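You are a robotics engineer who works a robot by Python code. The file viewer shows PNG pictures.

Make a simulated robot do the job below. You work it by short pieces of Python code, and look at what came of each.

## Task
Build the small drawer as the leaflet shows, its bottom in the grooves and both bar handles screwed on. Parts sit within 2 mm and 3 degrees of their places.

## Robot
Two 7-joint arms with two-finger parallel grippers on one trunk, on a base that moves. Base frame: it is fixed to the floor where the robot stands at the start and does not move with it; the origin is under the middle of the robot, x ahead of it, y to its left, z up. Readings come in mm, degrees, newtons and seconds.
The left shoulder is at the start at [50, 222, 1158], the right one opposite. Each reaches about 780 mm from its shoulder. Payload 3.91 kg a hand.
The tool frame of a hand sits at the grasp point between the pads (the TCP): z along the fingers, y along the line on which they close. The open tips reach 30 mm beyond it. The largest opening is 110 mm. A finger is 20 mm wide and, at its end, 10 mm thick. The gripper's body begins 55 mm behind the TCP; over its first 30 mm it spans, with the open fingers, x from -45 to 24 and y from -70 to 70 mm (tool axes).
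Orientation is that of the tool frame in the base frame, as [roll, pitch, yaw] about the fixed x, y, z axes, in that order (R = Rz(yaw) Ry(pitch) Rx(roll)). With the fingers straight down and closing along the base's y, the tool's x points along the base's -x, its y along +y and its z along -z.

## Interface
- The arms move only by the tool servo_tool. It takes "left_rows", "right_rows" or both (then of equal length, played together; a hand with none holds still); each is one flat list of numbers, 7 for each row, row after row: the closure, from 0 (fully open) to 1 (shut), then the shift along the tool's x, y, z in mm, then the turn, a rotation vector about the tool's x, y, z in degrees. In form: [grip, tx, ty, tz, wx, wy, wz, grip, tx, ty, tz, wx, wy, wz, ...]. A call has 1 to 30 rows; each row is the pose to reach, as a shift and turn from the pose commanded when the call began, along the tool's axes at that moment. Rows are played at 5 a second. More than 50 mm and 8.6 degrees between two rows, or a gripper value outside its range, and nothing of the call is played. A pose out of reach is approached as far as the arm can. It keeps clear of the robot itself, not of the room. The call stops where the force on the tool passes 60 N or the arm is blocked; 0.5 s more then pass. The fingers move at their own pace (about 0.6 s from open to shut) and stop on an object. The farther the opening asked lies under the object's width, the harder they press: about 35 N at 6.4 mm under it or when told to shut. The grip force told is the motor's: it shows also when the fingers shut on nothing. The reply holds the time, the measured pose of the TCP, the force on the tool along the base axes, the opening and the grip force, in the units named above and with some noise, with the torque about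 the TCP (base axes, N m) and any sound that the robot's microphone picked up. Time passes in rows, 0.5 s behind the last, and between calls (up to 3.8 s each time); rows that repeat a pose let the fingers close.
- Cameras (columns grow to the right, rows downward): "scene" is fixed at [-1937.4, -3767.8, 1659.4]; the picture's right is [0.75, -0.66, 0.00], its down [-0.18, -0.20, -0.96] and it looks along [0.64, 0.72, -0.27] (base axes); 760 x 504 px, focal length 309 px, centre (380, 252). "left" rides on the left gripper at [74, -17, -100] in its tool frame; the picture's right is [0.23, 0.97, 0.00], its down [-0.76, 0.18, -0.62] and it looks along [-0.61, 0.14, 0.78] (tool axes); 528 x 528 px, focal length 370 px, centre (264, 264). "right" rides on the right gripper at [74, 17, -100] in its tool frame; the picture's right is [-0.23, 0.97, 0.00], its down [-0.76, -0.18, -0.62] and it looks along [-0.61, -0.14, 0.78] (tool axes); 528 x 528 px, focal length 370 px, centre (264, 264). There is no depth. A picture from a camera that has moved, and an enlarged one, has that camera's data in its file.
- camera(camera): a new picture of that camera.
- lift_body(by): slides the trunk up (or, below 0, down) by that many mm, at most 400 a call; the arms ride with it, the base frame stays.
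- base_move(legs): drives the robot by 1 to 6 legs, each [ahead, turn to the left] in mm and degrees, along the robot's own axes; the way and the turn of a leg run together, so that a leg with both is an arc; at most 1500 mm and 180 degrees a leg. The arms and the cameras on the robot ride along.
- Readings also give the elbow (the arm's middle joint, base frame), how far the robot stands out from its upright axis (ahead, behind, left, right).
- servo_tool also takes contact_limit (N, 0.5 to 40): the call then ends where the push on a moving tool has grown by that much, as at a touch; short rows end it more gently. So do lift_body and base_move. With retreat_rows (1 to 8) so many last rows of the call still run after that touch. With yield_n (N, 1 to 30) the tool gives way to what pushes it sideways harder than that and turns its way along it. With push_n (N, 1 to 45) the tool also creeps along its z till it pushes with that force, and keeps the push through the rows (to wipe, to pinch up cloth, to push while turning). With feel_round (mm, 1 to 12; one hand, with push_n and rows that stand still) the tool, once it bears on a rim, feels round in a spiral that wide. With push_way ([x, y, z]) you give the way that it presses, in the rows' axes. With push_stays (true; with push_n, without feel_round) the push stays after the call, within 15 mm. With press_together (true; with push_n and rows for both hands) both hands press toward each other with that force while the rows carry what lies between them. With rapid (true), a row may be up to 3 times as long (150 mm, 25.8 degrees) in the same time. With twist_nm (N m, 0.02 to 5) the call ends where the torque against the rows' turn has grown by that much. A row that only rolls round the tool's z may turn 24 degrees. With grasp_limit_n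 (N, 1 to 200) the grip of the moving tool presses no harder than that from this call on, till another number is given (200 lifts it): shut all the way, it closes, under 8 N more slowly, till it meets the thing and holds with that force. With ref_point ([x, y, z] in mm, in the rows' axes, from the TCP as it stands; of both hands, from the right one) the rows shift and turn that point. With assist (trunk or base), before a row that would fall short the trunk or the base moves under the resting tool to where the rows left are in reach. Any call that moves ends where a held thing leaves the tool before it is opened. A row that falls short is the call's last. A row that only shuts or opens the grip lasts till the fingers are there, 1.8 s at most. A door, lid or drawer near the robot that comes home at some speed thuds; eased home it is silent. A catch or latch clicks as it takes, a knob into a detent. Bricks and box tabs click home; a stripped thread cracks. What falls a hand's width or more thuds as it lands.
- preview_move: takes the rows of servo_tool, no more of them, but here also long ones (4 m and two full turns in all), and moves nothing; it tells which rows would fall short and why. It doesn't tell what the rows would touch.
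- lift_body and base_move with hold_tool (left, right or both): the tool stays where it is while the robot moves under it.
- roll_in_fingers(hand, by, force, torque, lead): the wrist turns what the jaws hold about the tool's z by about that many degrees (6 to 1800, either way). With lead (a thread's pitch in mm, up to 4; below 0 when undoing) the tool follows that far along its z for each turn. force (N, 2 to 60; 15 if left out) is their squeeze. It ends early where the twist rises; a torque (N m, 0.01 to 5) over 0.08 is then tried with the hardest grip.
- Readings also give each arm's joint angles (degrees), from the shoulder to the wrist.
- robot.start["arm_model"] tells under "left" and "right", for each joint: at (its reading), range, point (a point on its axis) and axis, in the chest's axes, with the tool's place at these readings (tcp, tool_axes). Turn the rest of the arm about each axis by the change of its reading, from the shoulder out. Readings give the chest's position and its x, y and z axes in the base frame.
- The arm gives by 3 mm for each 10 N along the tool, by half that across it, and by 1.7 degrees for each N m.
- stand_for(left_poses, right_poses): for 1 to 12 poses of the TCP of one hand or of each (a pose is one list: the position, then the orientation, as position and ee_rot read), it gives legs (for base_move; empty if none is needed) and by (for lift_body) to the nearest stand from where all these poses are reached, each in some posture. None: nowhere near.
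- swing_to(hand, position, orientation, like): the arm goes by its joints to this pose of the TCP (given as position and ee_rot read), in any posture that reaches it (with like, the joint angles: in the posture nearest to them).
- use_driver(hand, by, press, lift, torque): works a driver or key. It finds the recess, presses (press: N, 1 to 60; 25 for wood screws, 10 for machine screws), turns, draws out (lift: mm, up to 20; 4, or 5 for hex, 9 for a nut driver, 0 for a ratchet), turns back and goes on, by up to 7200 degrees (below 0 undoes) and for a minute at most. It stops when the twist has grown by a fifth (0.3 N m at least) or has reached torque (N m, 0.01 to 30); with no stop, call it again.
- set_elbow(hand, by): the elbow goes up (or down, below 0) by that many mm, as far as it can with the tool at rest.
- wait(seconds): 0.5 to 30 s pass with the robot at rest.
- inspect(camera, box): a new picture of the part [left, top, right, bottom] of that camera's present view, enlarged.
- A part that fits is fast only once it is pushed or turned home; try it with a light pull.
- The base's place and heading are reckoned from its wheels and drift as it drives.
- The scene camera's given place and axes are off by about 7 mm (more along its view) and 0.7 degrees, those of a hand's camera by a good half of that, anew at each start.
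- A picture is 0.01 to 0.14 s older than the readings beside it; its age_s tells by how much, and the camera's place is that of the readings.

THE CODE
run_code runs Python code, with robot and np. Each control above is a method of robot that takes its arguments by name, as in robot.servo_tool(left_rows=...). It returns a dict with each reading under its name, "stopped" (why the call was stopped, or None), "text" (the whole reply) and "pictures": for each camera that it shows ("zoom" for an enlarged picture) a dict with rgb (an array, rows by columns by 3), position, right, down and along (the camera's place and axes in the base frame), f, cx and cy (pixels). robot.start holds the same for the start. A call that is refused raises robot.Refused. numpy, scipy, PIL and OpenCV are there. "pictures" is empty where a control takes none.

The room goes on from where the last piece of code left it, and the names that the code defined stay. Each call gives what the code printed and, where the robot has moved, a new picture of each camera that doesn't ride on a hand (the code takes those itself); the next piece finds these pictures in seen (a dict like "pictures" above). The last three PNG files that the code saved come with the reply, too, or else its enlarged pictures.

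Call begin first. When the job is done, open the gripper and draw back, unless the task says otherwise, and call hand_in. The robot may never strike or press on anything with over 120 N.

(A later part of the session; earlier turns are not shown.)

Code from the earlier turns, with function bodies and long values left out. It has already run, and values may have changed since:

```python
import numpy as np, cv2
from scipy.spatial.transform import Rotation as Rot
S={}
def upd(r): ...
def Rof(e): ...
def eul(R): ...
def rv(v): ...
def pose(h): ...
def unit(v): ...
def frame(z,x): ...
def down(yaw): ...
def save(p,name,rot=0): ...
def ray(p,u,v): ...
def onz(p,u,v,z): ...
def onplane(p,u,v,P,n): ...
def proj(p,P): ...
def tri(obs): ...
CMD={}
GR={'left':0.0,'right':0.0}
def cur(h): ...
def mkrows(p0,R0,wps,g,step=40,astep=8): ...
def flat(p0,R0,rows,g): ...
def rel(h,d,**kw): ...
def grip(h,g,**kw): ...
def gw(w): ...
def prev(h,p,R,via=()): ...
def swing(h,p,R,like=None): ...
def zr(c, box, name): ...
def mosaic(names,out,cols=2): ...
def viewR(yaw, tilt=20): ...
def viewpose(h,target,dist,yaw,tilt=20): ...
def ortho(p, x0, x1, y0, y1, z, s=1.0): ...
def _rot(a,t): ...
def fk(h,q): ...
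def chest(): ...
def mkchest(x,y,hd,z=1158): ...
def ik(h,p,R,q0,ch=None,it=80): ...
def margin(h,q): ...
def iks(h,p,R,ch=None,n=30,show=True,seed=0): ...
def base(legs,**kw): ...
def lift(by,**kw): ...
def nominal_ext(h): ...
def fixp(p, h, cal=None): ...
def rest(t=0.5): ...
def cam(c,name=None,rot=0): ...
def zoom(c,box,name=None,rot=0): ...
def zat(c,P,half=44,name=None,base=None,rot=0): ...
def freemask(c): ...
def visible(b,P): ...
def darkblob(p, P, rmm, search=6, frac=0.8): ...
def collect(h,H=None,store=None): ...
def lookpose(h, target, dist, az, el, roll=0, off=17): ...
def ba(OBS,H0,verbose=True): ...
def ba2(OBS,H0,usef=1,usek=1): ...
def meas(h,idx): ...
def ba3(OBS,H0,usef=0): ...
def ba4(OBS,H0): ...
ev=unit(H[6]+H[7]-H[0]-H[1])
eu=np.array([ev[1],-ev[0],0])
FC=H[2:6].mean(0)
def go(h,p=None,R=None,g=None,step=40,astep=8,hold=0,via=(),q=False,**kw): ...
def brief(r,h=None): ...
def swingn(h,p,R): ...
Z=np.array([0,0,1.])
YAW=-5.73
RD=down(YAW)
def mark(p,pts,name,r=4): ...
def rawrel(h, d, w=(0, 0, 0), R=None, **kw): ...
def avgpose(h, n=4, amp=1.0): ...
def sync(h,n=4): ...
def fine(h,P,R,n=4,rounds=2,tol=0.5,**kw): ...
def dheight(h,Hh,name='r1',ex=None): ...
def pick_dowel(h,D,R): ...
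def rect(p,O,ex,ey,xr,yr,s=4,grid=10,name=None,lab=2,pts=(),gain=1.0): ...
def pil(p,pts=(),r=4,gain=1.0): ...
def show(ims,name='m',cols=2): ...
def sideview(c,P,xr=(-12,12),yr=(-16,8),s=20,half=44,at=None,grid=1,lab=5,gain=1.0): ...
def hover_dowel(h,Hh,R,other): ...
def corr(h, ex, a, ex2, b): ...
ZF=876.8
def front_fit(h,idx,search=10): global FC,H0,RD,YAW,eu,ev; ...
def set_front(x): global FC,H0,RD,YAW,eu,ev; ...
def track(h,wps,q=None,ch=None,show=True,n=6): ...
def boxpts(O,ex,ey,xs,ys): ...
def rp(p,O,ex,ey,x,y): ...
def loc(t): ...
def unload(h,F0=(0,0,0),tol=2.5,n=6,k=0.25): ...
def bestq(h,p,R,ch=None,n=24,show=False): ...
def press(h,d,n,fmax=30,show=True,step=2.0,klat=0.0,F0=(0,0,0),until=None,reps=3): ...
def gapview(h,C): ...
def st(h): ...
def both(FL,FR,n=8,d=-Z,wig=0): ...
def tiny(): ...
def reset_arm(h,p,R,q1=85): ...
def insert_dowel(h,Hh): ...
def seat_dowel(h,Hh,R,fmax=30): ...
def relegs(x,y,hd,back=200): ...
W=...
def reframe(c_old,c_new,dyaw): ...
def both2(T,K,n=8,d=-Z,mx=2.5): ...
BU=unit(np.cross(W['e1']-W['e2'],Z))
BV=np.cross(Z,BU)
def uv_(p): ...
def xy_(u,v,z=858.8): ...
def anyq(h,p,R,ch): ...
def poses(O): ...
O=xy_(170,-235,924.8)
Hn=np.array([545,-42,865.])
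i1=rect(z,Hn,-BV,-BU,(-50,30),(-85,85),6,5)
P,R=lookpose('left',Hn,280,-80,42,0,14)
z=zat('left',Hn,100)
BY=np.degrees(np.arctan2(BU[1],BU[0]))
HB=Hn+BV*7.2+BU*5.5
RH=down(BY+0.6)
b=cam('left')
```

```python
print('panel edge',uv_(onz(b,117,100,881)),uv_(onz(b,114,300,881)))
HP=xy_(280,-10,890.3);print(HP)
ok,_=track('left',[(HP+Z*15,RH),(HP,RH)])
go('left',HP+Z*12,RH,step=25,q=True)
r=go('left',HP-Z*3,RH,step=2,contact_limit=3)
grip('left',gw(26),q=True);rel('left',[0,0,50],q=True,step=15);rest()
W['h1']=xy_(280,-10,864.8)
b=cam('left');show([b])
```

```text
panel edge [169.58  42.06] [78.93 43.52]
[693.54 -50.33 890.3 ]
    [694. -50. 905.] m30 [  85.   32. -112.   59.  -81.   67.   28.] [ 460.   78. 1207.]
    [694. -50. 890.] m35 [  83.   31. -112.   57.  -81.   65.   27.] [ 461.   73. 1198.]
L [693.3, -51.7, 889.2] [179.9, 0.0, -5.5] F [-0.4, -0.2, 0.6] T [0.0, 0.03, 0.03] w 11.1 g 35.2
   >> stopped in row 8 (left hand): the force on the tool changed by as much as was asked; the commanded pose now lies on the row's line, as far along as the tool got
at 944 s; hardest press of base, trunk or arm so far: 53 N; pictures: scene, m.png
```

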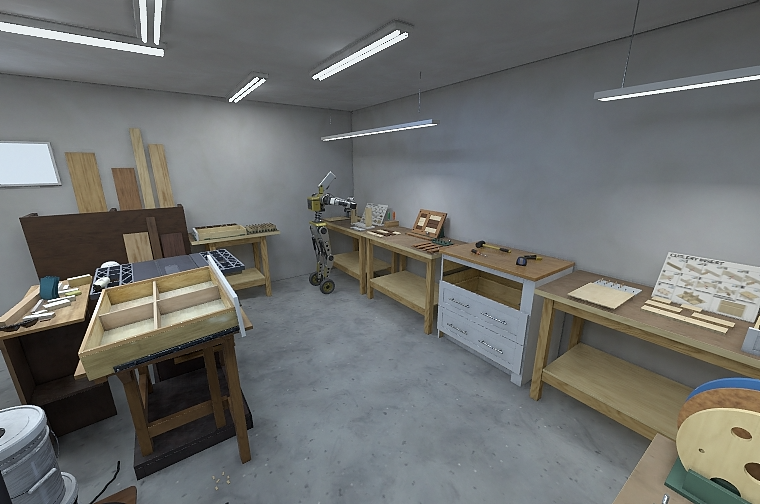

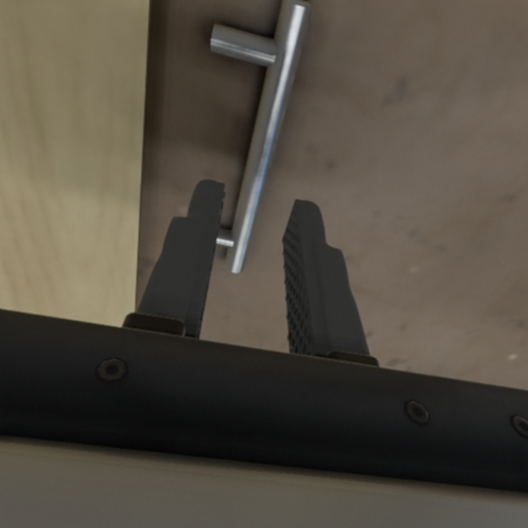

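```python
tA=FC+10*eu+182.5*ev+Z*245; tB=FC+10*eu-182.5*ev+Z*245
FC2=xy_(284,-235,ZF); dC=FC2-FC; print(dC)
def arc(th): t=np.radians(th); return BU*(76*np.cos(t)-249*np.sin(t)-76)+Z*(76*np.sin(t)+249*np.cos(t)-249)
for h,t in (('left',tA),('right',tB)):
    via=[([620,-100,1050],RD),([600,-150,1200],RD)] if h=='left' else [([430,-520,1120],down(20)),([450,-600,1200],RD)]
    ok,_=track(h,via+[(t+Z*55,RD),(t+Z*3.5,RD),(t+dC+Z*10,RD),(t+dC+Z*3.5+arc(45),RD),(t+dC+Z*3.5+arc(90),RD)])
    assert ok
    go(h,t+Z*60,RD,via=via,g=gw(40),q=True);fine(h,t+Z*50,RD,n=3,rounds=1)
rest()
ims=[]
for h,t in (('left',tA),('right',tB)):
    z=zat(h,t,90); ims.append(rect(z,t,-ev,-eu,(-25,25),(-25,50),8,1,lab=5))
show(ims)
```

```text
[ 52.79 222.74   0.  ]
    [ 620 -100 1050] m34 [ 102.   41. -107.   91.  -81.   81.   47.] [ 437.  120. 1282.]
    [ 600 -150 1200] m18 [116.  33. -99.  85. -69.  97.  52.] [ 436.   84. 1348.]
    [ 653. -317. 1177.] m18 [ 108.   -4. -100.   41.  -70.   97.   44.] [ 459. -107. 1326.]
    [ 653. -317. 1125.] m22 [ 104.   -1. -102.   47.  -72.   91.   47.] [ 468.  -95. 1304.]
    [ 706.  -95. 1132.] m23 [ 106.   28. -104.   58.  -75.   92.   29.] [ 460.   57. 1307.]
    [ 508.  -73. 1106.] m25 [ 114.   57. -106.  119.  -77.   87.   60.] [ 378.  184. 1304.]
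    [382. -60. 952.] m0 [  95.   65. -123.  144. -112.   72.   82.] [ 357.  211. 1239.]
fine left last err [0.34 0.74 0.4 ] 0.11 deg
    [ 430 -520 1120] m7 [ 80.  59. -64. 124. -84. 108.  37.] [ 264. -739. 1220.]
    [ 450 -600 1200] m0 [ 97.  65. -69. 108. -78. 115.  47.] [ 238. -750. 1264.]
    [ 609. -680. 1177.] m1 [ 97.  42. -75.  55. -97. 109.  13.] [ 335. -686. 1274.]
    [ 609. -680. 1125.] m11 [ 91.  45. -76.  60. -97. 104.  14.] [ 328. -695. 1249.]
    [ 661. -457. 1132.] m11 [ 93.  17. -76.  55. -96. 103.  37.] [ 408. -579. 1258.]
    [ 464. -436. 1106.] m10 [ 84.  42. -71. 117. -87. 105.  74.] [ 339. -685. 1221.]
    [ 338. -422.  952.] m4 [  63.   49.  -88.  140. -116.   92.   91.] [ 288. -707. 1143.]
fine right last err [-0.36  0.09 -0.2 ] 0.36 deg
at 960 s; hardest press of base, trunk or arm so far: 53 N; pictures: scene, m.png
```

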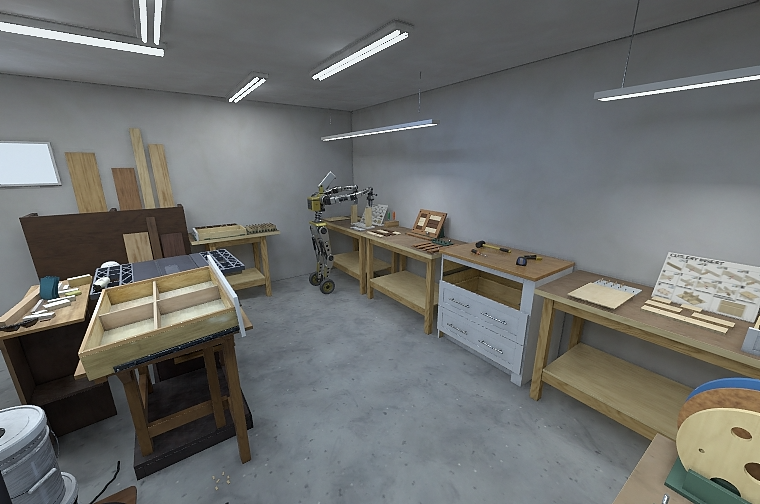

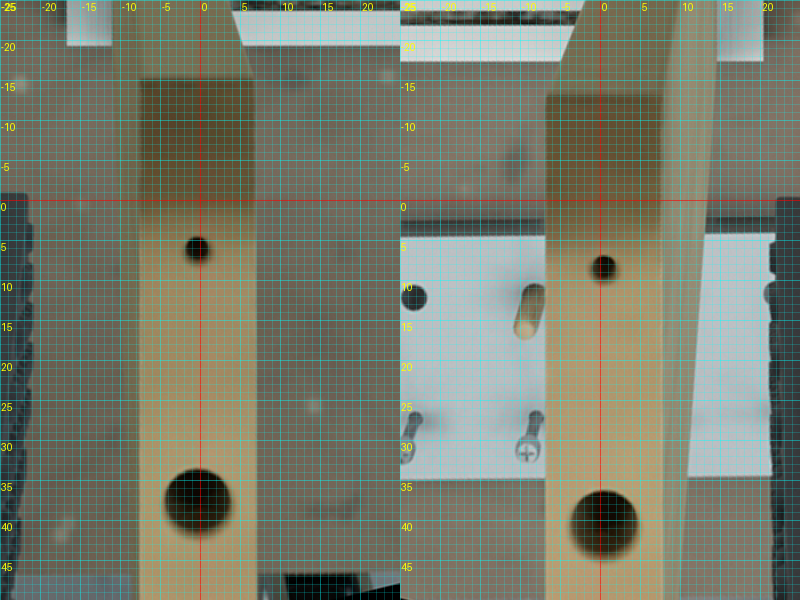

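```python
lib=r'''
def go2(T,n=None,step=20,astep=6,hold=0,q=False,**kw):
    # T: {hand:(p,R)}; straight lines, played together
    st={h:cur(h) for h in T}
    if n is None:
        n=1
        for h,(p,R) in T.items():
            n=max(n,int(np.ceil(np.linalg.norm(np.array(p)-st[h][0])/step)),int(np.ceil(np.degrees(Rot.from_matrix(st[h][1].T@R).magnitude())/astep)))
    rows={}
    for h,(p,R) in T.items():
        p0,R0=st[h]; w=Rot.from_matrix(R0.T@R).as_rotvec()
        rr=[(p0+(np.array(p)-p0)*i/n,R0@Rot.from_rotvec(w*i/n).as_matrix()) for i in range(1,n+1)]
        rows[h+'_rows']=flat(p0,R0,rr+[rr[-1]]*hold,GR[h])
    r=upd(robot.servo_tool(**rows,**kw)); short='out of reach' in r['text']
    if r['stopped'] or short: CMD.clear()
    else:
        for h,(p,R) in T.items(): CMD[h]=(np.array(p,float),R.copy())
    if not q or r['stopped'] or short: brief(r)
    r['short']=short
    return r
def rel2(d,**kw): return go2({h:(cur(h)[0]+np.array(d,float),cur(h)[1]) for h in ('left','right')},**kw)
'''
open('lib12.py','w').write(lib); exec(lib)
go2({'left':(tA+Z*3.5+eu*1,RD),'right':(tB+Z*3.5,RD)},step=10,contact_limit=6)
GR['left']=GR['right']=1.0
r=rel2([0,0,0],hold=3)
r=rel2([0,0,10],step=2.5,hold=3)
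brief(rest(2))
```

```text
L [652.8, -316.8, 1125.3] [-180.0, -0.1, -6.9] F [-0.3, 0.6, -0.6] T [0.03, -0.02, -0.02] w 40.0 g 0.1
R [608.2, -678.7, 1125.0] [179.8, 0.3, -7.2] F [0.7, 0.2, 0.5] T [0.0, 0.01, 0.02] w 40.2 g 0.0
L [652.8, -316.9, 1125.4] [-180.0, -0.1, -6.9] F [-0.2, 0.5, -0.5] T [0.01, 0.0, -0.01] w 14.8 g 35.2
R [608.3, -679.5, 1124.9] [179.8, 0.3, -7.1] F [-0.1, -0.4, 0.1] T [0.07, 0.01, 0.04] w 14.5 g 34.7
L [653.4, -317.5, 1134.6] [-179.9, -0.1, -6.7] F [0.6, 1.5, -4.2] T [-0.06, -0.15, 0.05] w 14.8 g 35.2
R [610.7, -680.6, 1135.8] [179.7, 0.1, -7.0] F [-0.8, -1.5, -6.4] T [-0.08, -0.08, 0.12] w 14.5 g 34.9
L [653.8, -317.3, 1134.6] [179.9, -0.2, -6.8] F [1.7, 0.9, -4.7] T [-0.09, -0.08, 0.07] w 14.8 g 35.2
R [610.7, -680.6, 1135.4] [179.6, 0.1, -7.0] F [-0.6, -0.8, -5.7] T [-0.05, -0.1, 0.09] w 14.5 g 35.4
at 967 s; hardest press of base, trunk or arm so far: 53 N; pictures: scene
```

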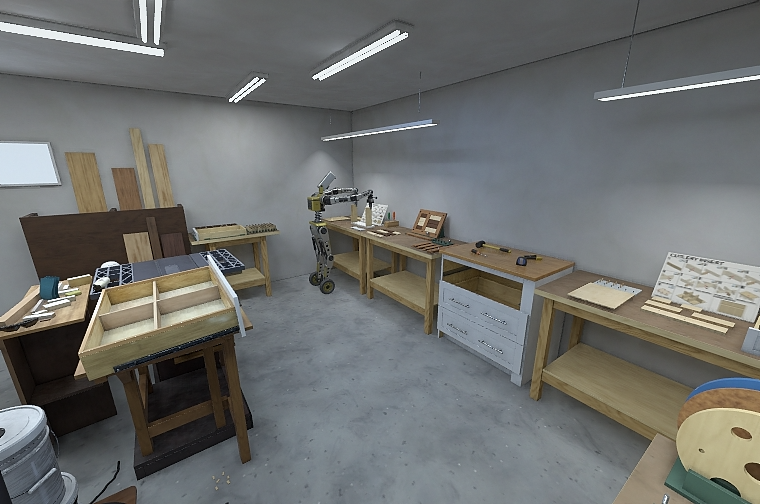

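```python
dC=xy_(284,-241,ZF)-FC
r=rel2(dC,step=12,hold=2)
assert not r['stopped'] and not r['short']
r=rel2([0,0,-10],step=2,hold=3)
FC=FC+dC; set_front([FC[0],FC[1],YAW]); tA=tA+dC;tB=tB+dC
show([cam('left'),cam('right')])
```

```text
L [705.1, -102.9, 1136.3] [-179.8, -0.3, -6.7] F [0.4, -0.4, -6.2] T [0.12, -0.15, 0.08] w 14.8 g 35.2
R [662.6, -464.3, 1133.5] [-179.9, 0.1, -6.9] F [-1.1, 0.7, -4.7] T [0.2, -0.13, 0.16] w 14.5 g 34.5
L [705.0, -101.6, 1126.4] [-179.9, -0.3, -6.7] F [0.6, 0.4, -5.7] T [0.05, -0.07, 0.11] w 14.8 g 34.8
R [660.0, -462.3, 1124.7] [179.8, 0.3, -6.8] F [0.6, -1.4, -2.5] T [0.13, -0.07, 0.22] w 14.5 g 34.9
at 974 s; hardest press of base, trunk or arm so far: 53 N; pictures: scene, m.png
```

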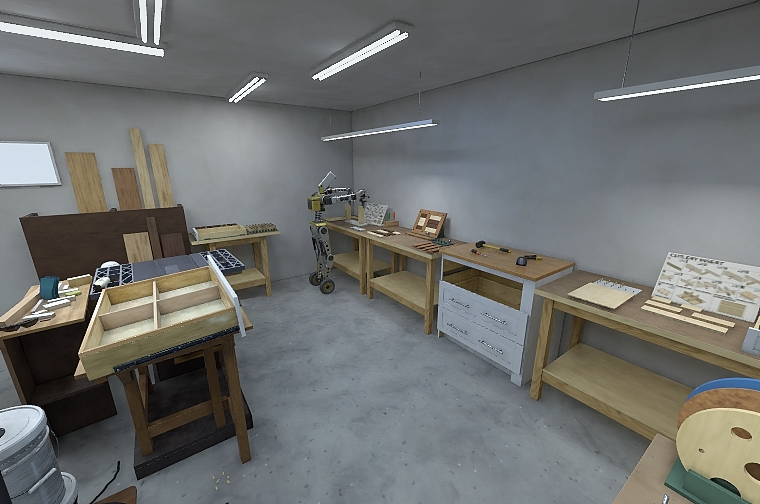

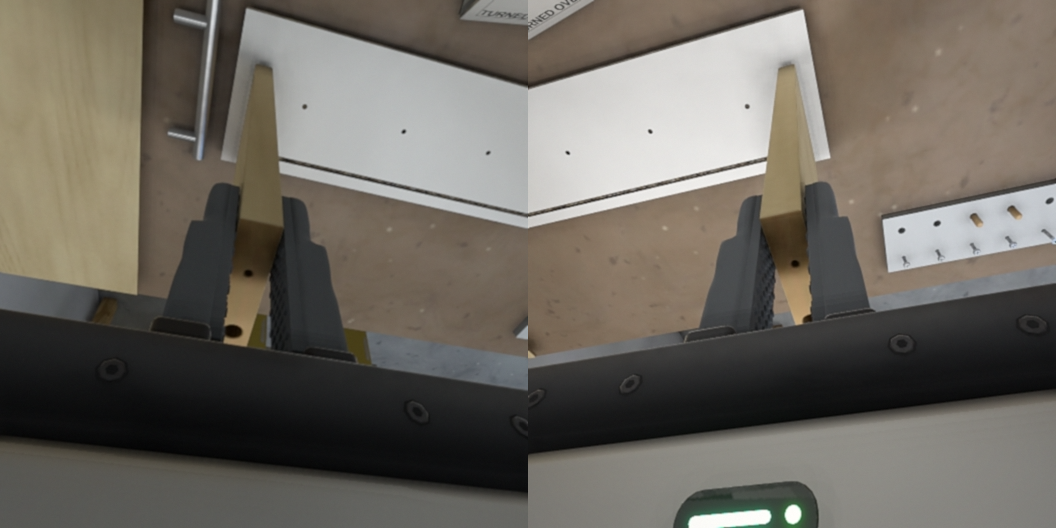

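```python
for k in range(5):
    r=rest(0.6); f={h:r[h+'_force'][2] for h in ('left','right')}; print(f)
    if min(f.values())>-1.2: break
    go2({h:(cur(h)[0]+Z*float(np.clip(f[h]*0.35,-2,0.5)),cur(h)[1]) for h in f},q=True)
GR['left']=GR['right']=gw(26); rel2([0,0,0],hold=2,q=True)
x=front_fit('left',[4,5],search=12);x2=front_fit('right',[2,3],search=12)
set_front((x+x2)/2)
tA=FC+10*eu+182.5*ev+Z*245; tB=FC+10*eu-182.5*ev+Z*245
sync('left',2);sync('right',2)
go2({'left':(tA+Z*3.5,RD),'right':(tB+Z*3.5,RD)})
GR['left']=GR['right']=1.0
r=rel2([0,0,0],hold=7,grasp_limit_n=12)
def arc(th): t=np.radians(th); return eu*(76*np.cos(t)-249*np.sin(t)-76)+Z*(76*np.sin(t)+249*np.cos(t)-249)
def tip(th,lean=0,dz=0):
    R=rv(ev*lean)@RD
    return go2({h:(t-Z*14+arc(th)-R[:,2]*17.5+Z*dz,R) for h,t in (('left',tA),('right',tB))},step=8,hold=2)
for th in (5,10,15,20): r=tip(th)
show([cam('left'),cam('right'),zoom('scene',[315,190,385,240])])
```

```text
{'left': -4.3, 'right': -1.9}
{'left': -3.3, 'right': 0.1}
{'left': -2.1, 'right': 1.1}
{'left': -1.4, 'right': 0.3}
{'left': -0.4, 'right': 0.5}
2 holes; centre [ 672.59 -278.74] yaw -6.77 res 0.15
2 holes; centre [ 672.73 -281.91] yaw -6.73 res 0.03
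L [704.9, -99.6, 1123.9] [-179.9, -0.1, -6.7] F [0.7, -0.3, -0.6] T [-0.01, 0.03, 0.01] w 25.5 g 0.0
R [661.3, -462.9, 1124.9] [-179.8, -0.1, -6.8] F [0.0, 0.1, 0.3] T [0.02, -0.01, 0.0] w 25.9 g 0.1
L [704.2, -100.1, 1125.0] [179.9, 0.5, -6.6] F [-1.6, -2.6, 0.1] T [0.02, 0.01, -0.01] w 14.8 g 10.7
R [662.5, -462.6, 1123.8] [-179.9, -0.2, -6.7] F [-0.2, 0.4, 0.5] T [-0.06, 0.02, 0.02] w 14.9 g 10.1
L [682.5, -96.7, 1128.8] [-179.9, 0.2, -6.6] F [1.8, -0.1, -4.9] T [0.0, -0.07, 0.05] w 14.8 g 10.7
R [640.4, -460.4, 1129.4] [-179.9, -0.3, -6.7] F [0.5, 0.0, -4.6] T [-0.11, -0.1, 0.03] w 14.9 g 10.6
L [660.4, -95.8, 1136.0] [-179.8, 0.1, -6.7] F [0.4, 0.6, -5.1] T [0.09, -0.1, 0.02] w 14.8 g 11.0
R [618.4, -458.2, 1133.7] [-179.8, 0.2, -7.0] F [-0.1, -0.3, -4.4] T [0.0, -0.04, 0.17] w 14.9 g 10.0
L [638.6, -92.4, 1137.8] [179.9, 0.3, -6.6] F [-0.1, 0.9, -5.1] T [0.14, -0.11, -0.04] w 14.8 g 11.3
R [595.6, -454.8, 1136.3] [-179.8, 0.2, -7.0] F [-1.4, -0.9, -4.7] T [-0.1, -0.01, 0.16] w 14.9 g 10.7
L [615.2, -90.3, 1137.6] [179.9, 0.3, -6.7] F [0.2, 1.1, -5.2] T [0.12, -0.14, -0.01] w 14.8 g 10.9
R [573.4, -452.9, 1136.4] [-179.9, 0.2, -7.0] F [-0.9, -2.1, -4.7] T [-0.09, -0.03, 0.15] w 14.9 g 9.7
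at 995 s; hardest press of base, trunk or arm so far: 53 N; pictures: scene, m.png
```

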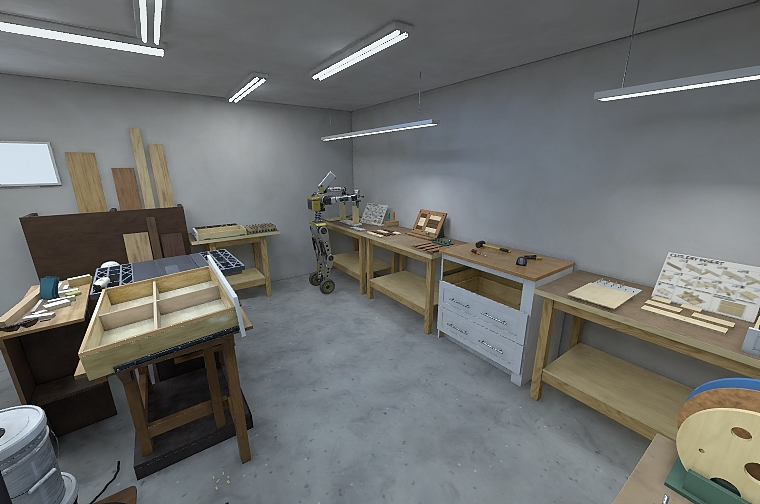

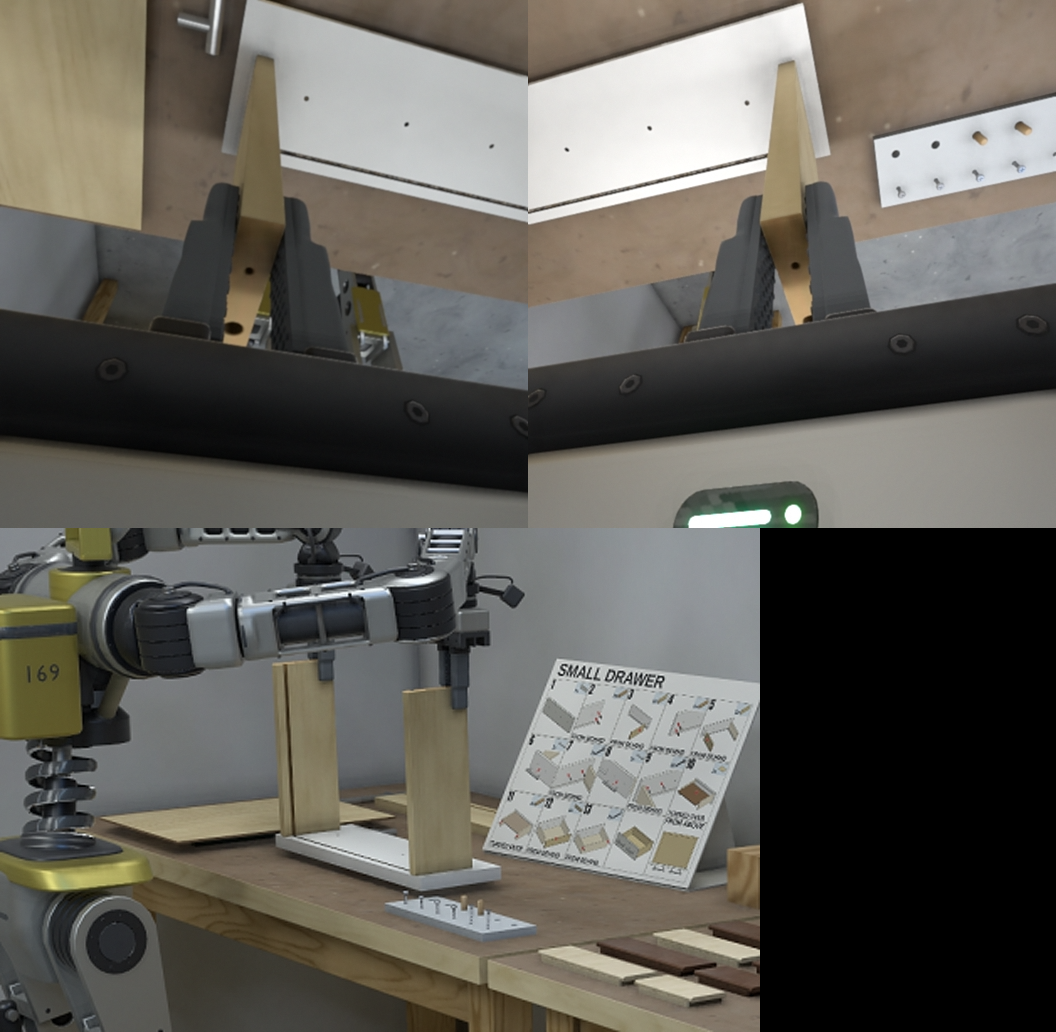

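```python
r=go2({h:(t+Z*12,RD) for h,t in (('left',tA),('right',tB))},step=10,q=True)
r=tip(0)
def settle_r(th,target=0.5,n=5):
    t=np.radians(th); e=unit(eu*(76*np.cos(t)-249*np.sin(t))+Z*(76*np.sin(t)+249*np.cos(t)))
    for k in range(n):
        r=rest(0.6); f={h:np.array(r[h+'_force'])@e for h in ('left','right')}
        if max(abs(v-target) for v in f.values())<1.3: break
        for h in f: OFF[h]+=e*float(np.clip((f[h]-target)*0.3,-2,2))
        tip2(th,LEAN[0],q=True)
    print(th,'radial',{h:round(v,1) for h,v in f.items()},'off',OFF['left'],OFF['right'],r['left_force'],r['right_force'])
OFF={'left':np.zeros(3),'right':np.zeros(3)};LEAN=[0]
def tip2(th,lean=0,q=False):
    R=rv(-ev*lean)@RD; LEAN[0]=lean
    r=go2({h:(t-Z*14+arc(th)-R[:,2]*17.5+OFF[h],R) for h,t in (('left',tA),('right',tB))},step=8,astep=4,hold=1,q=q)
    assert not r['stopped'] and not r['short'] and min(r['left_grasp_force'],r['right_grasp_force'])>5
    return r
settle_r(0)
print((rv(-ev*10)@RD)[:,2])
for th in (5,10,15,20): tip2(th,th,q=True); settle_r(th)
show([cam('left'),cam('right'),zoom('scene',[315,190,385,240])])
```

```text
L [702.5, -100.5, 1126.4] [-179.9, 0.3, -6.5] F [2.7, 1.3, 2.4] T [0.15, 0.02, 0.01] w 14.8 g 10.4
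R [663.2, -462.7, 1126.5] [180.0, -0.1, -7.0] F [0.0, -2.8, 1.1] T [-0.14, 0.0, 0.2] w 15.0 g 10.1
0 radial {'left': np.float64(1.5), 'right': np.float64(1.7)} off [0. 0. 0.] [0. 0. 0.] [1.9, 2.3, 1.1] [0.1, -2.1, 1.7]
[ 0.17 -0.02 -0.98]
5 radial {'left': np.float64(0.5), 'right': np.float64(-0.4)} off [ 0.16 -0.02  0.77] [-0.23  0.03 -1.1 ] [0.5, 0.7, 0.4] [0.4, -0.7, -0.5]
10 radial {'left': np.float64(0.4), 'right': np.float64(0.4)} off [-0.3   0.04 -3.01] [-0.27  0.03 -1.39] [1.4, 2.6, 0.3] [0.0, -2.8, 0.4]
15 radial {'left': np.float64(1.1), 'right': np.float64(0.2)} off [-0.3   0.04 -3.01] [-0.27  0.03 -1.39] [2.7, 1.5, 1.0] [-0.2, -2.2, 0.2]
20 radial {'left': np.float64(0.4), 'right': np.float64(-0.2)} off [-0.36  0.04 -1.79] [-0.23  0.03 -2.01] [0.9, 0.5, 0.4] [0.5, -1.0, -0.2]
at 1014 s; hardest press of base, trunk or arm so far: 53 N; pictures: scene, m.png
```

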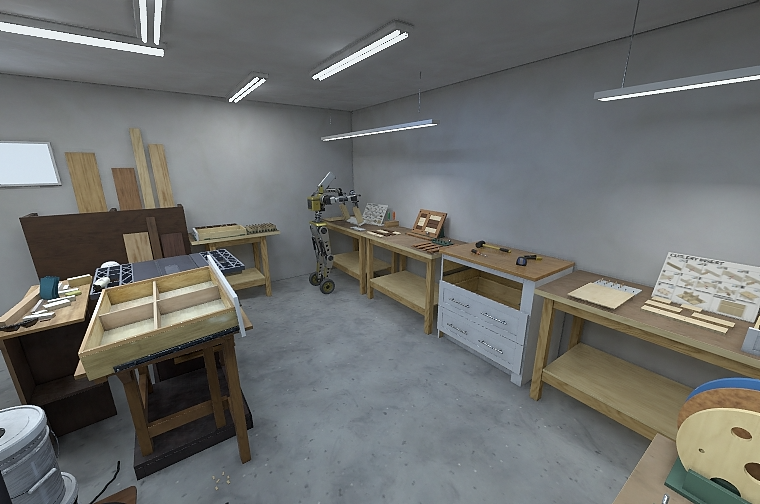

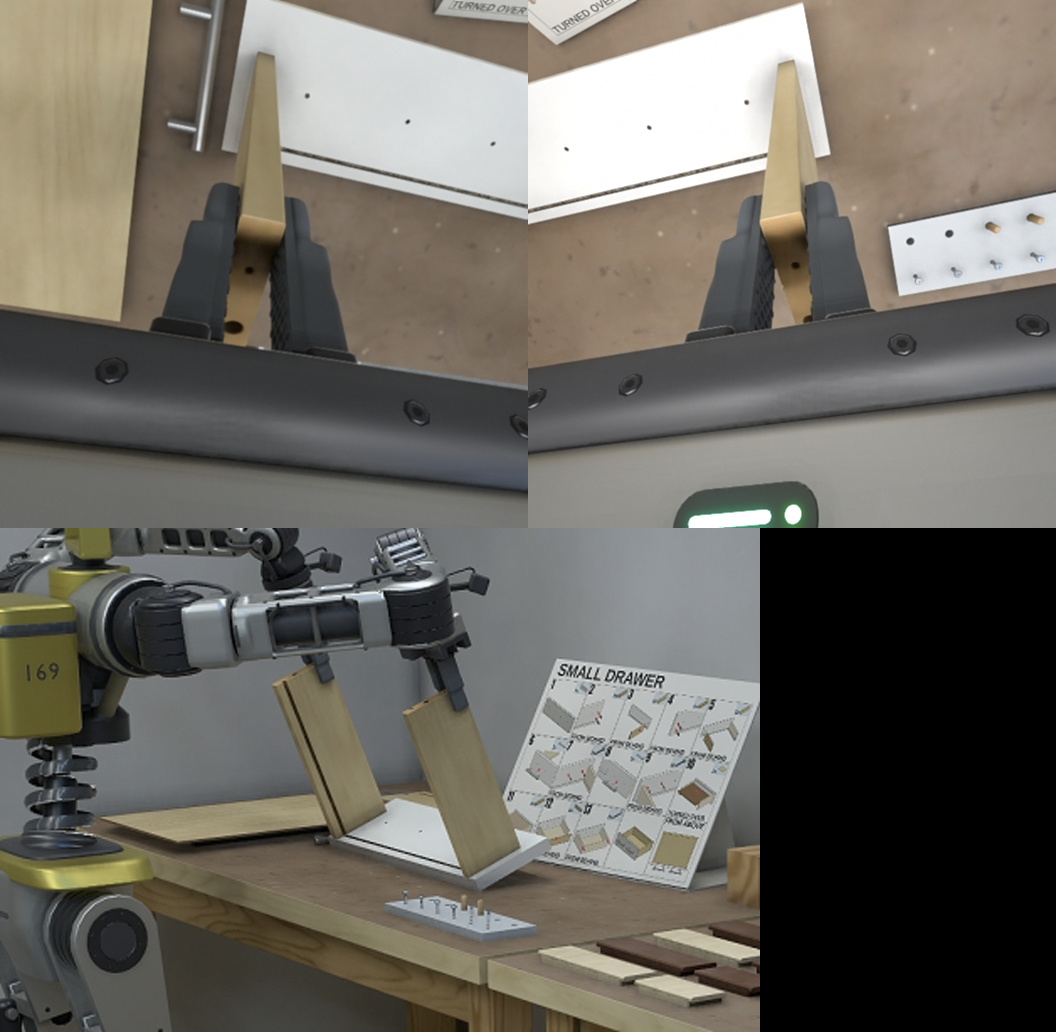

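```python
def regrip(th,lean):
    R=rv(-ev*lean)@RD
    for h,t in (('left',tA),('right',tB)):
        grip(h,gw(25),q=True)
        go(h,t-Z*14+arc(th)-R[:,2]*17.5+OFF[h],R,q=True,astep=6,step=10)
        r=grip(h,1.0,hold=6,q=True); assert 13<r[h+'_gripper_width']<16 and r[h+'_grasp_force']>6,(r[h+'_gripper_width'],r[h+'_grasp_force'])
    LEAN[0]=lean
tip2(25,25,q=True);settle_r(25)
regrip(25,-15)
for th in (30,35,40,45,50): tip2(th,th-40,q=True); settle_r(th)
regrip(50,-30)
show([cam('left'),cam('right'),zoom('scene',[315,190,385,240])])
```

```text
25 radial {'left': np.float64(0.4), 'right': np.float64(-0.3)} off [-0.23  0.03 -2.7 ] [-0.14  0.02 -2.7 ] [-1.4, 1.3, 0.2] [2.4, -2.3, 0.1]
30 radial {'left': np.float64(-0.0), 'right': np.float64(-0.7)} off [-0.23  0.03 -2.7 ] [-0.14  0.02 -2.7 ] [0.0, 2.9, -0.1] [0.6, -3.4, -0.5]
35 radial {'left': np.float64(0.5), 'right': np.float64(0.2)} off [-0.21  0.03 -2.76] [-0.4   0.05 -1.9 ] [-1.1, 2.9, 0.1] [1.5, -2.4, 0.8]
40 radial {'left': np.float64(-0.6), 'right': np.float64(0.4)} off [-0.21  0.03 -2.76] [-0.4   0.05 -1.9 ] [0.8, 3.4, -0.5] [-1.2, -0.5, -0.1]
45 radial {'left': np.float64(-0.5), 'right': np.float64(2.8)} off [ 0.24 -0.03 -3.62] [-0.39  0.05 -1.91] [1.3, 2.6, 0.0] [-2.3, -1.8, 2.1]
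50 radial {'left': np.float64(-0.1), 'right': np.float64(0.1)} off [ 0.24 -0.03 -3.62] [-0.39  0.05 -1.91] [0.3, 3.5, -0.2] [-0.7, -1.7, -0.2]
at 1055 s; hardest press of base, trunk or arm so far: 53 N; pictures: scene, m.png
```

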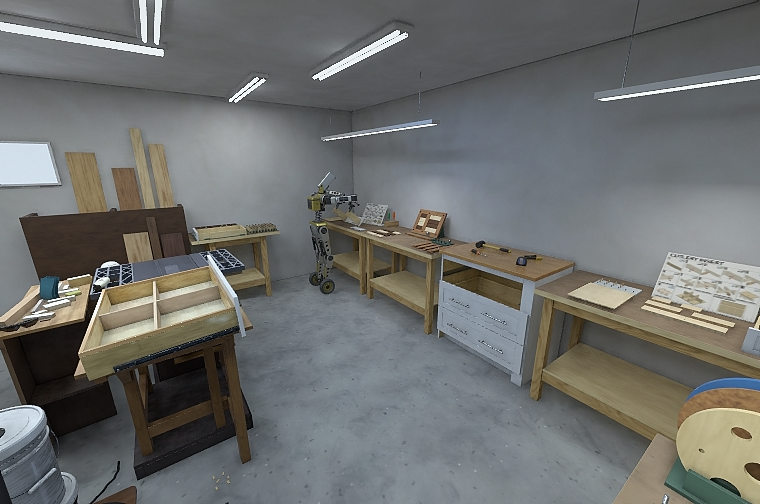

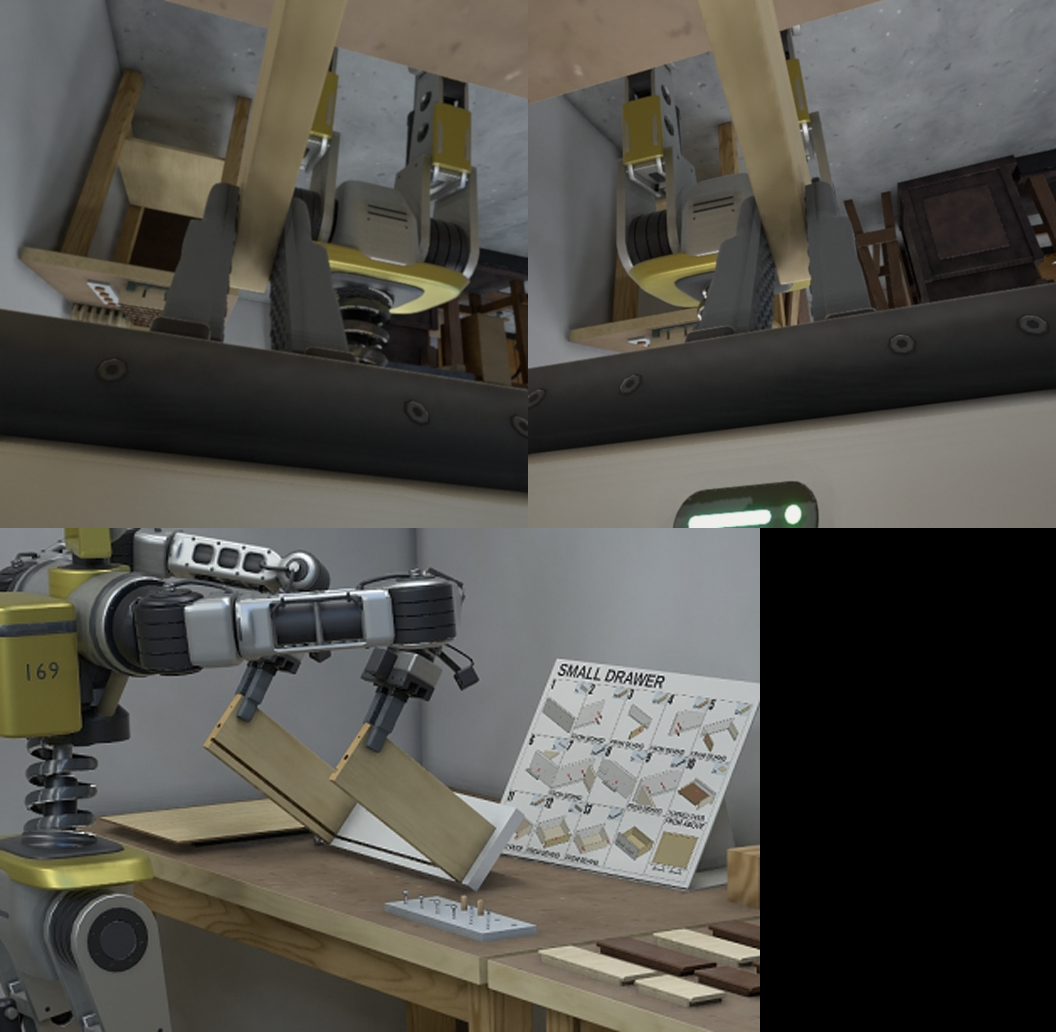

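```python
for th in (55,60,65,70,75): tip2(th,th-80,q=True); settle_r(th)
regrip(75,-33)
for th in (80,85): tip2(th,th-108,q=True); settle_r(th)
for th in (87,88.5,89.5,90.3,91):
    r=tip2(th,th-108,q=True); r=rest(0.6); print(th,r['left_position'],r['left_force'],r['right_position'],r['right_force'])
    if r['left_force'][2]+r['right_force'][2]>1.0: break
show([zoom('scene',[315,190,385,240])])
```

```text
55 radial {'left': np.float64(0.7), 'right': np.float64(1.6)} off [ 0.24 -0.03 -3.62] [-0.39  0.05 -1.91] [0.8, 0.4, 1.5] [-1.9, -2.1, 0.8]
60 radial {'left': np.float64(0.1), 'right': np.float64(0.1)} off [ 0.94 -0.11 -4.38] [-0.34  0.04 -1.97] [1.1, 1.9, 0.9] [-0.7, -3.9, -0.1]
65 radial {'left': np.float64(-0.4), 'right': np.float64(0.6)} off [ 0.94 -0.11 -4.38] [-0.34  0.04 -1.97] [1.3, 2.6, 0.5] [-0.8, -1.9, 0.2]
70 radial {'left': np.float64(0.5), 'right': np.float64(-0.4)} off [ 0.93 -0.11 -4.36] [ 0.01 -0.   -2.23] [-0.4, 2.4, 0.0] [0.4, -2.1, 0.2]
75 radial {'left': np.float64(-0.4), 'right': np.float64(1.4)} off [ 0.93 -0.11 -4.36] [ 0.01 -0.   -2.23] [0.7, 2.9, -0.1] [-1.6, -4.0, 0.8]
80 radial {'left': np.float64(0.1), 'right': np.float64(-0.5)} off [ 0.93 -0.11 -4.36] [ 0.01 -0.   -2.23] [0.3, 3.6, 0.0] [0.3, -2.9, 0.1]
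85 radial {'left': np.float64(0.5), 'right': np.float64(0.4)} off [ 1.55 -0.18 -4.62] [-0.22  0.03 -2.14] [-0.4, 1.8, -0.1] [-0.9, -2.9, -0.3]
87 [392.8, -63.7, 959.4] [0.6, 3.0, -0.2] [351.8, -424.8, 959.9] [1.4, -2.5, -0.1]
88.5 [390.1, -64.0, 952.9] [0.4, 3.8, 0.1] [348.1, -424.6, 954.0] [-0.4, -2.4, 0.0]
89.5 [389.0, -64.4, 952.8] [0.9, 5.1, 9.7] [347.1, -425.4, 953.0] [3.5, -3.4, 7.2]
at 1085 s; hardest press of base, trunk or arm so far: 53 N; pictures: scene, m.png
```

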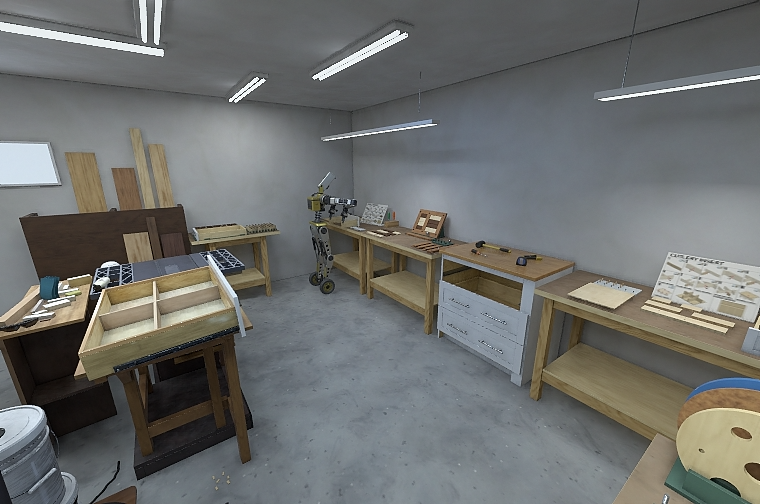

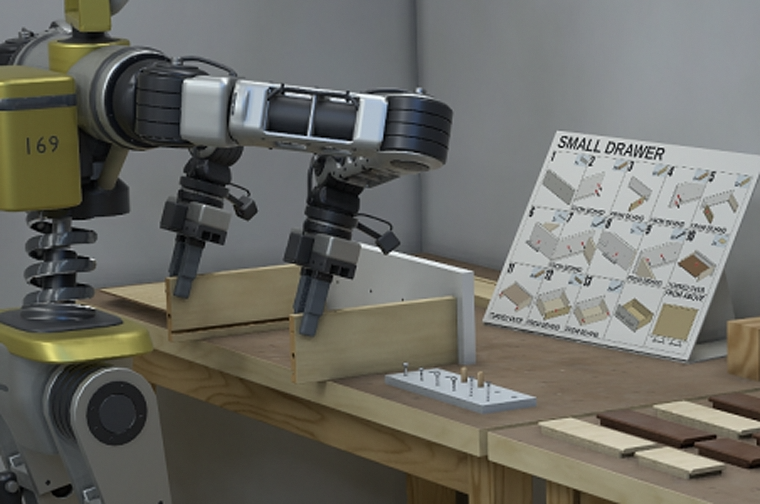

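```python
rel2([0,0,3],q=True)
GR['left']=GR['right']=gw(40); rel2([0,0,0],hold=3,q=True,grasp_limit_n=200)
r=go2({h:(cur(h)[0]+Z*70+eu*25,cur(h)[1]) for h in ('left','right')},q=True)
go('left',[470,-90,1120],down(-20),q=True,g=0);go('right',[430,-480,1120],down(0),q=True,g=0)
ch=mkchest(*xy_(-235,-520)[:2],BY,1200)
D=W['drv']
for x_ in (Z,-Z):
    print(anyq('right',D+Z*75-BU*15,frame(BU,x_),ch),anyq('right',D+Z*175-BU*15,frame(BU,x_),ch))
print(S['robot x, y, heading'],uv_(S['robot x, y, heading']),S['stands out'])
def drive_to(u,v,hd,uback):
    # back off to uback, go along the bench, then straight in
    x0,y0,h0=S['robot x, y, heading'];u0,v0=uv_([x0,y0]);legs=[]
    back=(u0-uback)/np.cos(np.radians(h0-BY))
    if back>5: legs.append([-back,0]); x0,y0=x0-back*np.cos(np.radians(h0)),y0-back*np.sin(np.radians(h0))
    T=xy_(u,v);hd=hd+BY;fw=max(0,(u-uback)/np.cos(np.radians(hd-BY)))
    x1,y1=T[0]-fw*np.cos(np.radians(hd)),T[1]-fw*np.sin(np.radians(hd))
    a=np.degrees(np.arctan2(y1-y0,x1-x0));d=np.hypot(x1-x0,y1-y0)
    if abs((a-h0+180)%360-180)+abs((hd-a+180)%360-180)>abs((a+180-h0+180)%360-180)+abs((hd-a-180+180)%360-180): a+=180;d=-d
    legs+=[[0,(a-h0+180)%360-180],[d,0],[0,(hd-a+180)%360-180]]
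    if fw>5: legs.append([fw,0])
    return [[round(float(p),1),round(float(q),1)] for p,q in legs]
print(drive_to(-240,-520,0,-400));tiny()
```

```text
(35.091769370181694, array([  78.73,   28.87, -111.91,   63.49,  -30.62,  -44.67,  -46.69]), array([ 401.34, -883.54, 1139.96])) (54.69554732658281, array([  59.87,   31.7 ,  -57.73,   74.69,  -18.7 ,  -34.59, -101.95]), array([ 369.09, -894.75, 1077.67]))
(36.62291276300451, array([ 39.49,  13.62, -24.58,  63.48, -41.05, -16.33,  65.82]), array([ 344.95, -811.78,  986.87])) (41.98547815572201, array([ 46.79,  18.99, -28.47,  74.69, -13.93, -29.38,  45.37]), array([ 362.28, -839.57, 1018.04]))
[112.5, -249.2, -7.4] [-276.62 -269.49] [451.0, 293.0, 524.0, 512.0]
[[-123.4, 0.0], [0.0, -88.7], [253.3, 0.0], [0.0, 90.0], [160.0, 0.0]]
at 1091 s; hardest press of base, trunk or arm so far: 53 N; pictures: scene, n.png
```

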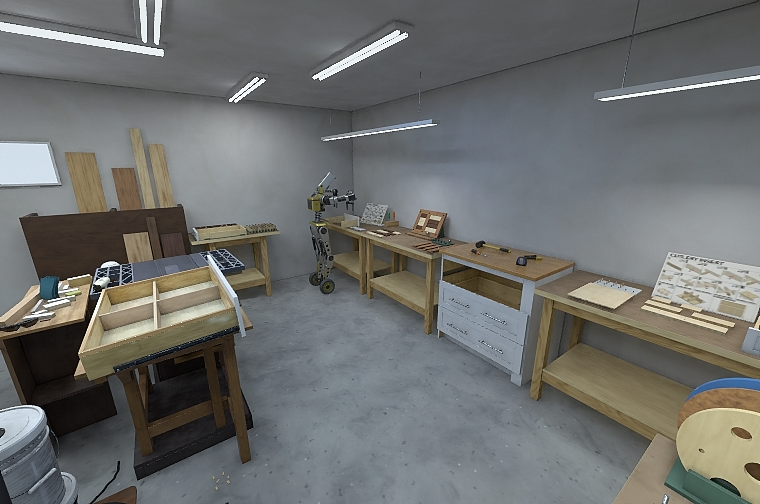

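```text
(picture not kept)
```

```python
base(drive_to(-240,-520,0,-400))
P,R=lookpose('right',(W['dow0']+W['dow3'])/2,330,BY,92,0,12)
go('right',[470,-740,1100],down(BY),q=True);rest();b=cam('right','trr')
show([pil(b,[W[k] for k in W if k[:3] in('scr','dow')])])
```

```text
L [461.8, -307.3, 1116.2] [-179.8, -0.2, -16.1] F [0.2, -0.5, -0.2] T [-0.01, 0.04, 0.02] w 109.3 g 0.0
R [451.5, -698.2, 1119.1] [-179.8, 0.0, 3.3] F [0.3, -0.5, 1.2] T [-0.01, -0.01, -0.02] w 110.1 g 0.1
   >> stopped in leg 5: the robot was blocked (the scanner: something stands in the base's way); the commanded pose is now the measured one
base [111.1, -489.5, -3.3] [114.0, -489.4, 1237.3] [451.0, 293.0, 524.0, 512.0]
at 1109 s; hardest press of base, trunk or arm so far: 53 N; pictures: scene, trr.png, m.png
```

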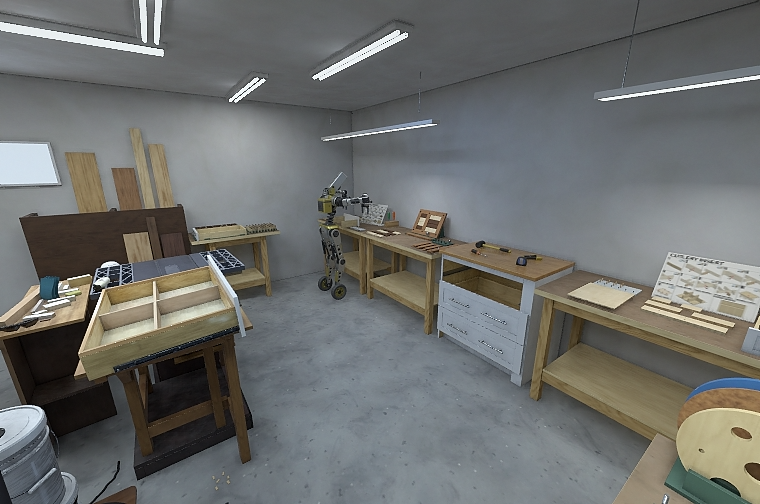

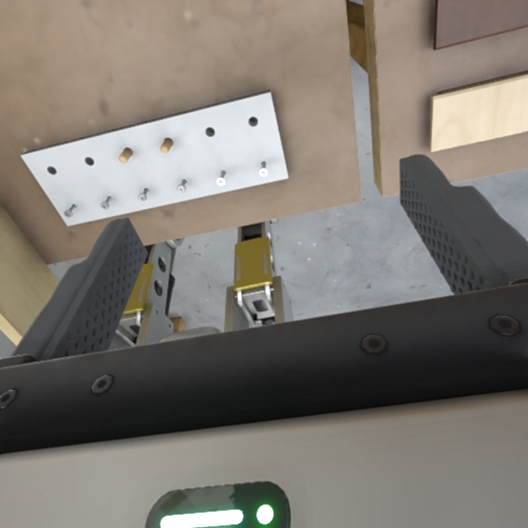

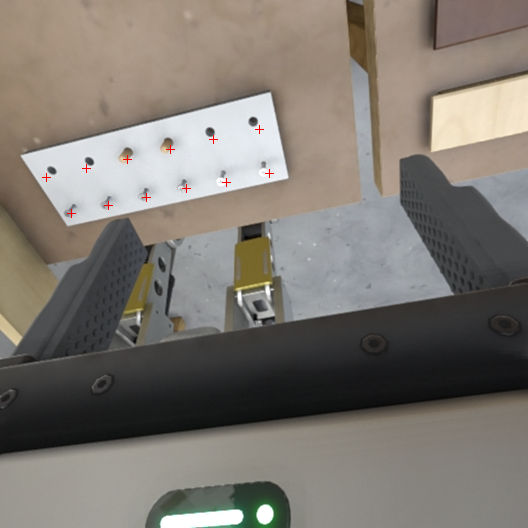

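```python
def rigid2(A,B):
    A=np.array(A)[:,:2];B=np.array(B)[:,:2];a=A-A.mean(0);bb=B-B.mean(0)
    th=np.degrees(np.arctan2((a[:,0]*bb[:,1]-a[:,1]*bb[:,0]).sum(),(a*bb).sum()))
    return A.mean(0),B.mean(0),th,np.abs(a@rv([0,0,th])[:2,:2].T-bb).max()
def reloc(h,keys=('dow0','dow1','dow4','dow5'),search=12):
    global BU,BV,BY
    rest();b=cam(h);A=[];B=[]
    for k in keys:
        P=W[k].copy();P[2]=869.8
        if not visible(b,P): continue
        z=zat(h,P,base=b);d=darkblob(z,P,4.2,search=search,frac=0.75)
        if d: A.append(P);B.append(onz(z,d[0],d[1],869.8))
    a,b_,th,res=rigid2(A,B);print('reloc',len(A),b_-a,'%.2f deg'%th,'res %.2f'%res)
    reframe(a,b_,th);BU=unit(np.cross(W['e1']-W['e2'],Z));BV=np.cross(Z,BU);BY=np.degrees(np.arctan2(BU[1],BU[0]))
W['O']=xy_(200,-241,924.8)
reloc('right')
lift(-60)
D=W['drv'];print(D)
RS=frame(BU,-Z)
wps=[([480,-750,1060],down(84)),([520,-770,1060],down(170)),([600,-770,1040],frame(BU-Z,-BU-Z)),(D+Z*85-BU*130,RS),(D+Z*85-BU*15,RS),(D+Z*185-BU*15,RS)]
track('right',wps)
prev('right',*wps[-1],via=wps[:-1]);tiny()
```

```text
reloc 4 [1.09 4.94] 0.64 deg res 0.29
L [462.8, -309.1, 1057.8] [-179.8, -0.2, -16.0] F [-0.1, -0.2, -1.0] T [-0.01, -0.01, 0.0] w 109.3 g 0.0
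R [470.3, -738.3, 1040.8] [-179.8, 0.0, -5.8] F [0.5, -0.4, 1.0] T [-0.01, -0.02, -0.04] w 110.1 g 0.0
chest [114.6, -490.2, 1177.7] [-419.0, 63.0]
[ 837.83 -788.53  927.  ]
    [ 480 -750 1060] m18 [101.  60. -89. 117. -80.  97. -29.] [ 299. -972. 1211.]
    [ 520 -770 1060] m16 [  98.   57.  -86.  107.  -83.   99. -123.] [ 312. -965. 1204.]
    [ 600 -770 1040] m22 [  90.   64.  -91.  122. -132.   69. -111.] [ 285. -982. 1178.]
    [ 708. -776. 1012.] m-1 [ -66.  147.   42.  102. -164.   62.  -58.] [ 382. -880. 1269.]
    [ 823. -787. 1012.] m-1 [ -66.  147.   41.   84. -164.   39.  -62.] [ 382. -880. 1268.]
    [ 823. -787. 1112.] m-1 [ -66.  147.   49.   78. -164.   37.  -69.] [ 383. -879. 1271.]
right hand would fall short: row 3, 4, 5, 6 (row 3: joint 5, 7 at its end (1 is at the shoulder); short by 4.0 mm and 15.0 degrees; another posture of the arm reaches the last pose; with assist the robot looks for a place from which the rows are in reach)
at 1111 s; hardest press of base, trunk or arm so far: 53 N; pictures: scene, n.png
```

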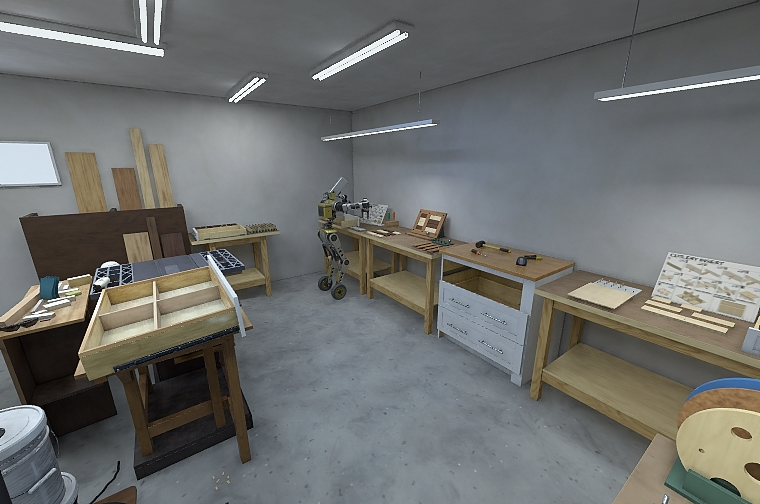

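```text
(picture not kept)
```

```python
RS=frame(BU,Z)
Pp=D+Z*110-BU*250
for m,q,el in iks('right',Pp,RS,show=False,n=40)[:12]: print(round(m),q.round(0),el.round(0))
q,ok,el=ik('right',Pp,RS,[60,50,-70,120,-30,-50,-80]);print(q,ok,el)
track('right',[(D+Z*85-BU*15,RS),(D+Z*185-BU*15,RS),(Pp+Z*80,RS)],q=q)
PK=xy_(45,-250,858.8+14+17)
for m,q_,el in iks('right',PK,down(BY+180),show=False,n=40)[:5]: print(round(m),q_.round(0),el.round(0))
tiny()
```

```text
15 [  10.   49.  -30.  129.  -30.  -52. -107.] [ 190. -937.  983.]
15 [ 39.  64. -66. 129. -32. -64. -85.] [ 234. -980. 1070.]
15 [ 21.  58. -45. 129. -32. -58. -95.] [ 211. -965. 1026.]
15 [  74.   65. -105.  129.  -31.  -72.  -71.] [ 270. -985. 1134.]
15 [ 50.  66. -78. 129. 148.  66. 100.] [ 245. -984. 1090.]
15 [  84.   64. -116.  129.  -30.  -74.  -67.] [ 281. -983. 1153.]
15 [ 40.  64. -67. 129. -32. -64. -84.] [ 235. -981. 1072.]
15 [  90.   62. -124.  129.  -30.  -76.  -64.] [ 289. -979. 1167.]
10 [  3.  38. -18. 129. 154.  46.  58.] [ 171. -894.  940.]
9 [  2.  36. -17. 129. 155.  45.  54.] [ 169. -885.  933.]
9 [ -0. -14.  11. 129.  15. -39. 154.] [ 174. -646.  888.]
8 [ -0. -15.  12. 129.  15. -39. 154.] [ 174. -645.  889.]
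[ 47.47  65.47 -75.18 129.2  -32.19 -65.7  -81.33] True [ 242.61 -983.75 1086.03]
    [ 823. -787. 1012.] m28 [ 62.  34. -72.  66. -35. -33. -75.] [ 371. -879. 1060.]
    [ 823. -787. 1112.] m60 [ 73.  39. -75.  75. -13. -36. -91.] [ 376. -900. 1113.]
    [ 589. -765. 1117.] m8 [ 63.  69. -75. 136. -15. -68. -89.] [ 248. -992. 1125.]
at 1111 s; hardest press of base, trunk or arm so far: 53 N; pictures: n.png
```

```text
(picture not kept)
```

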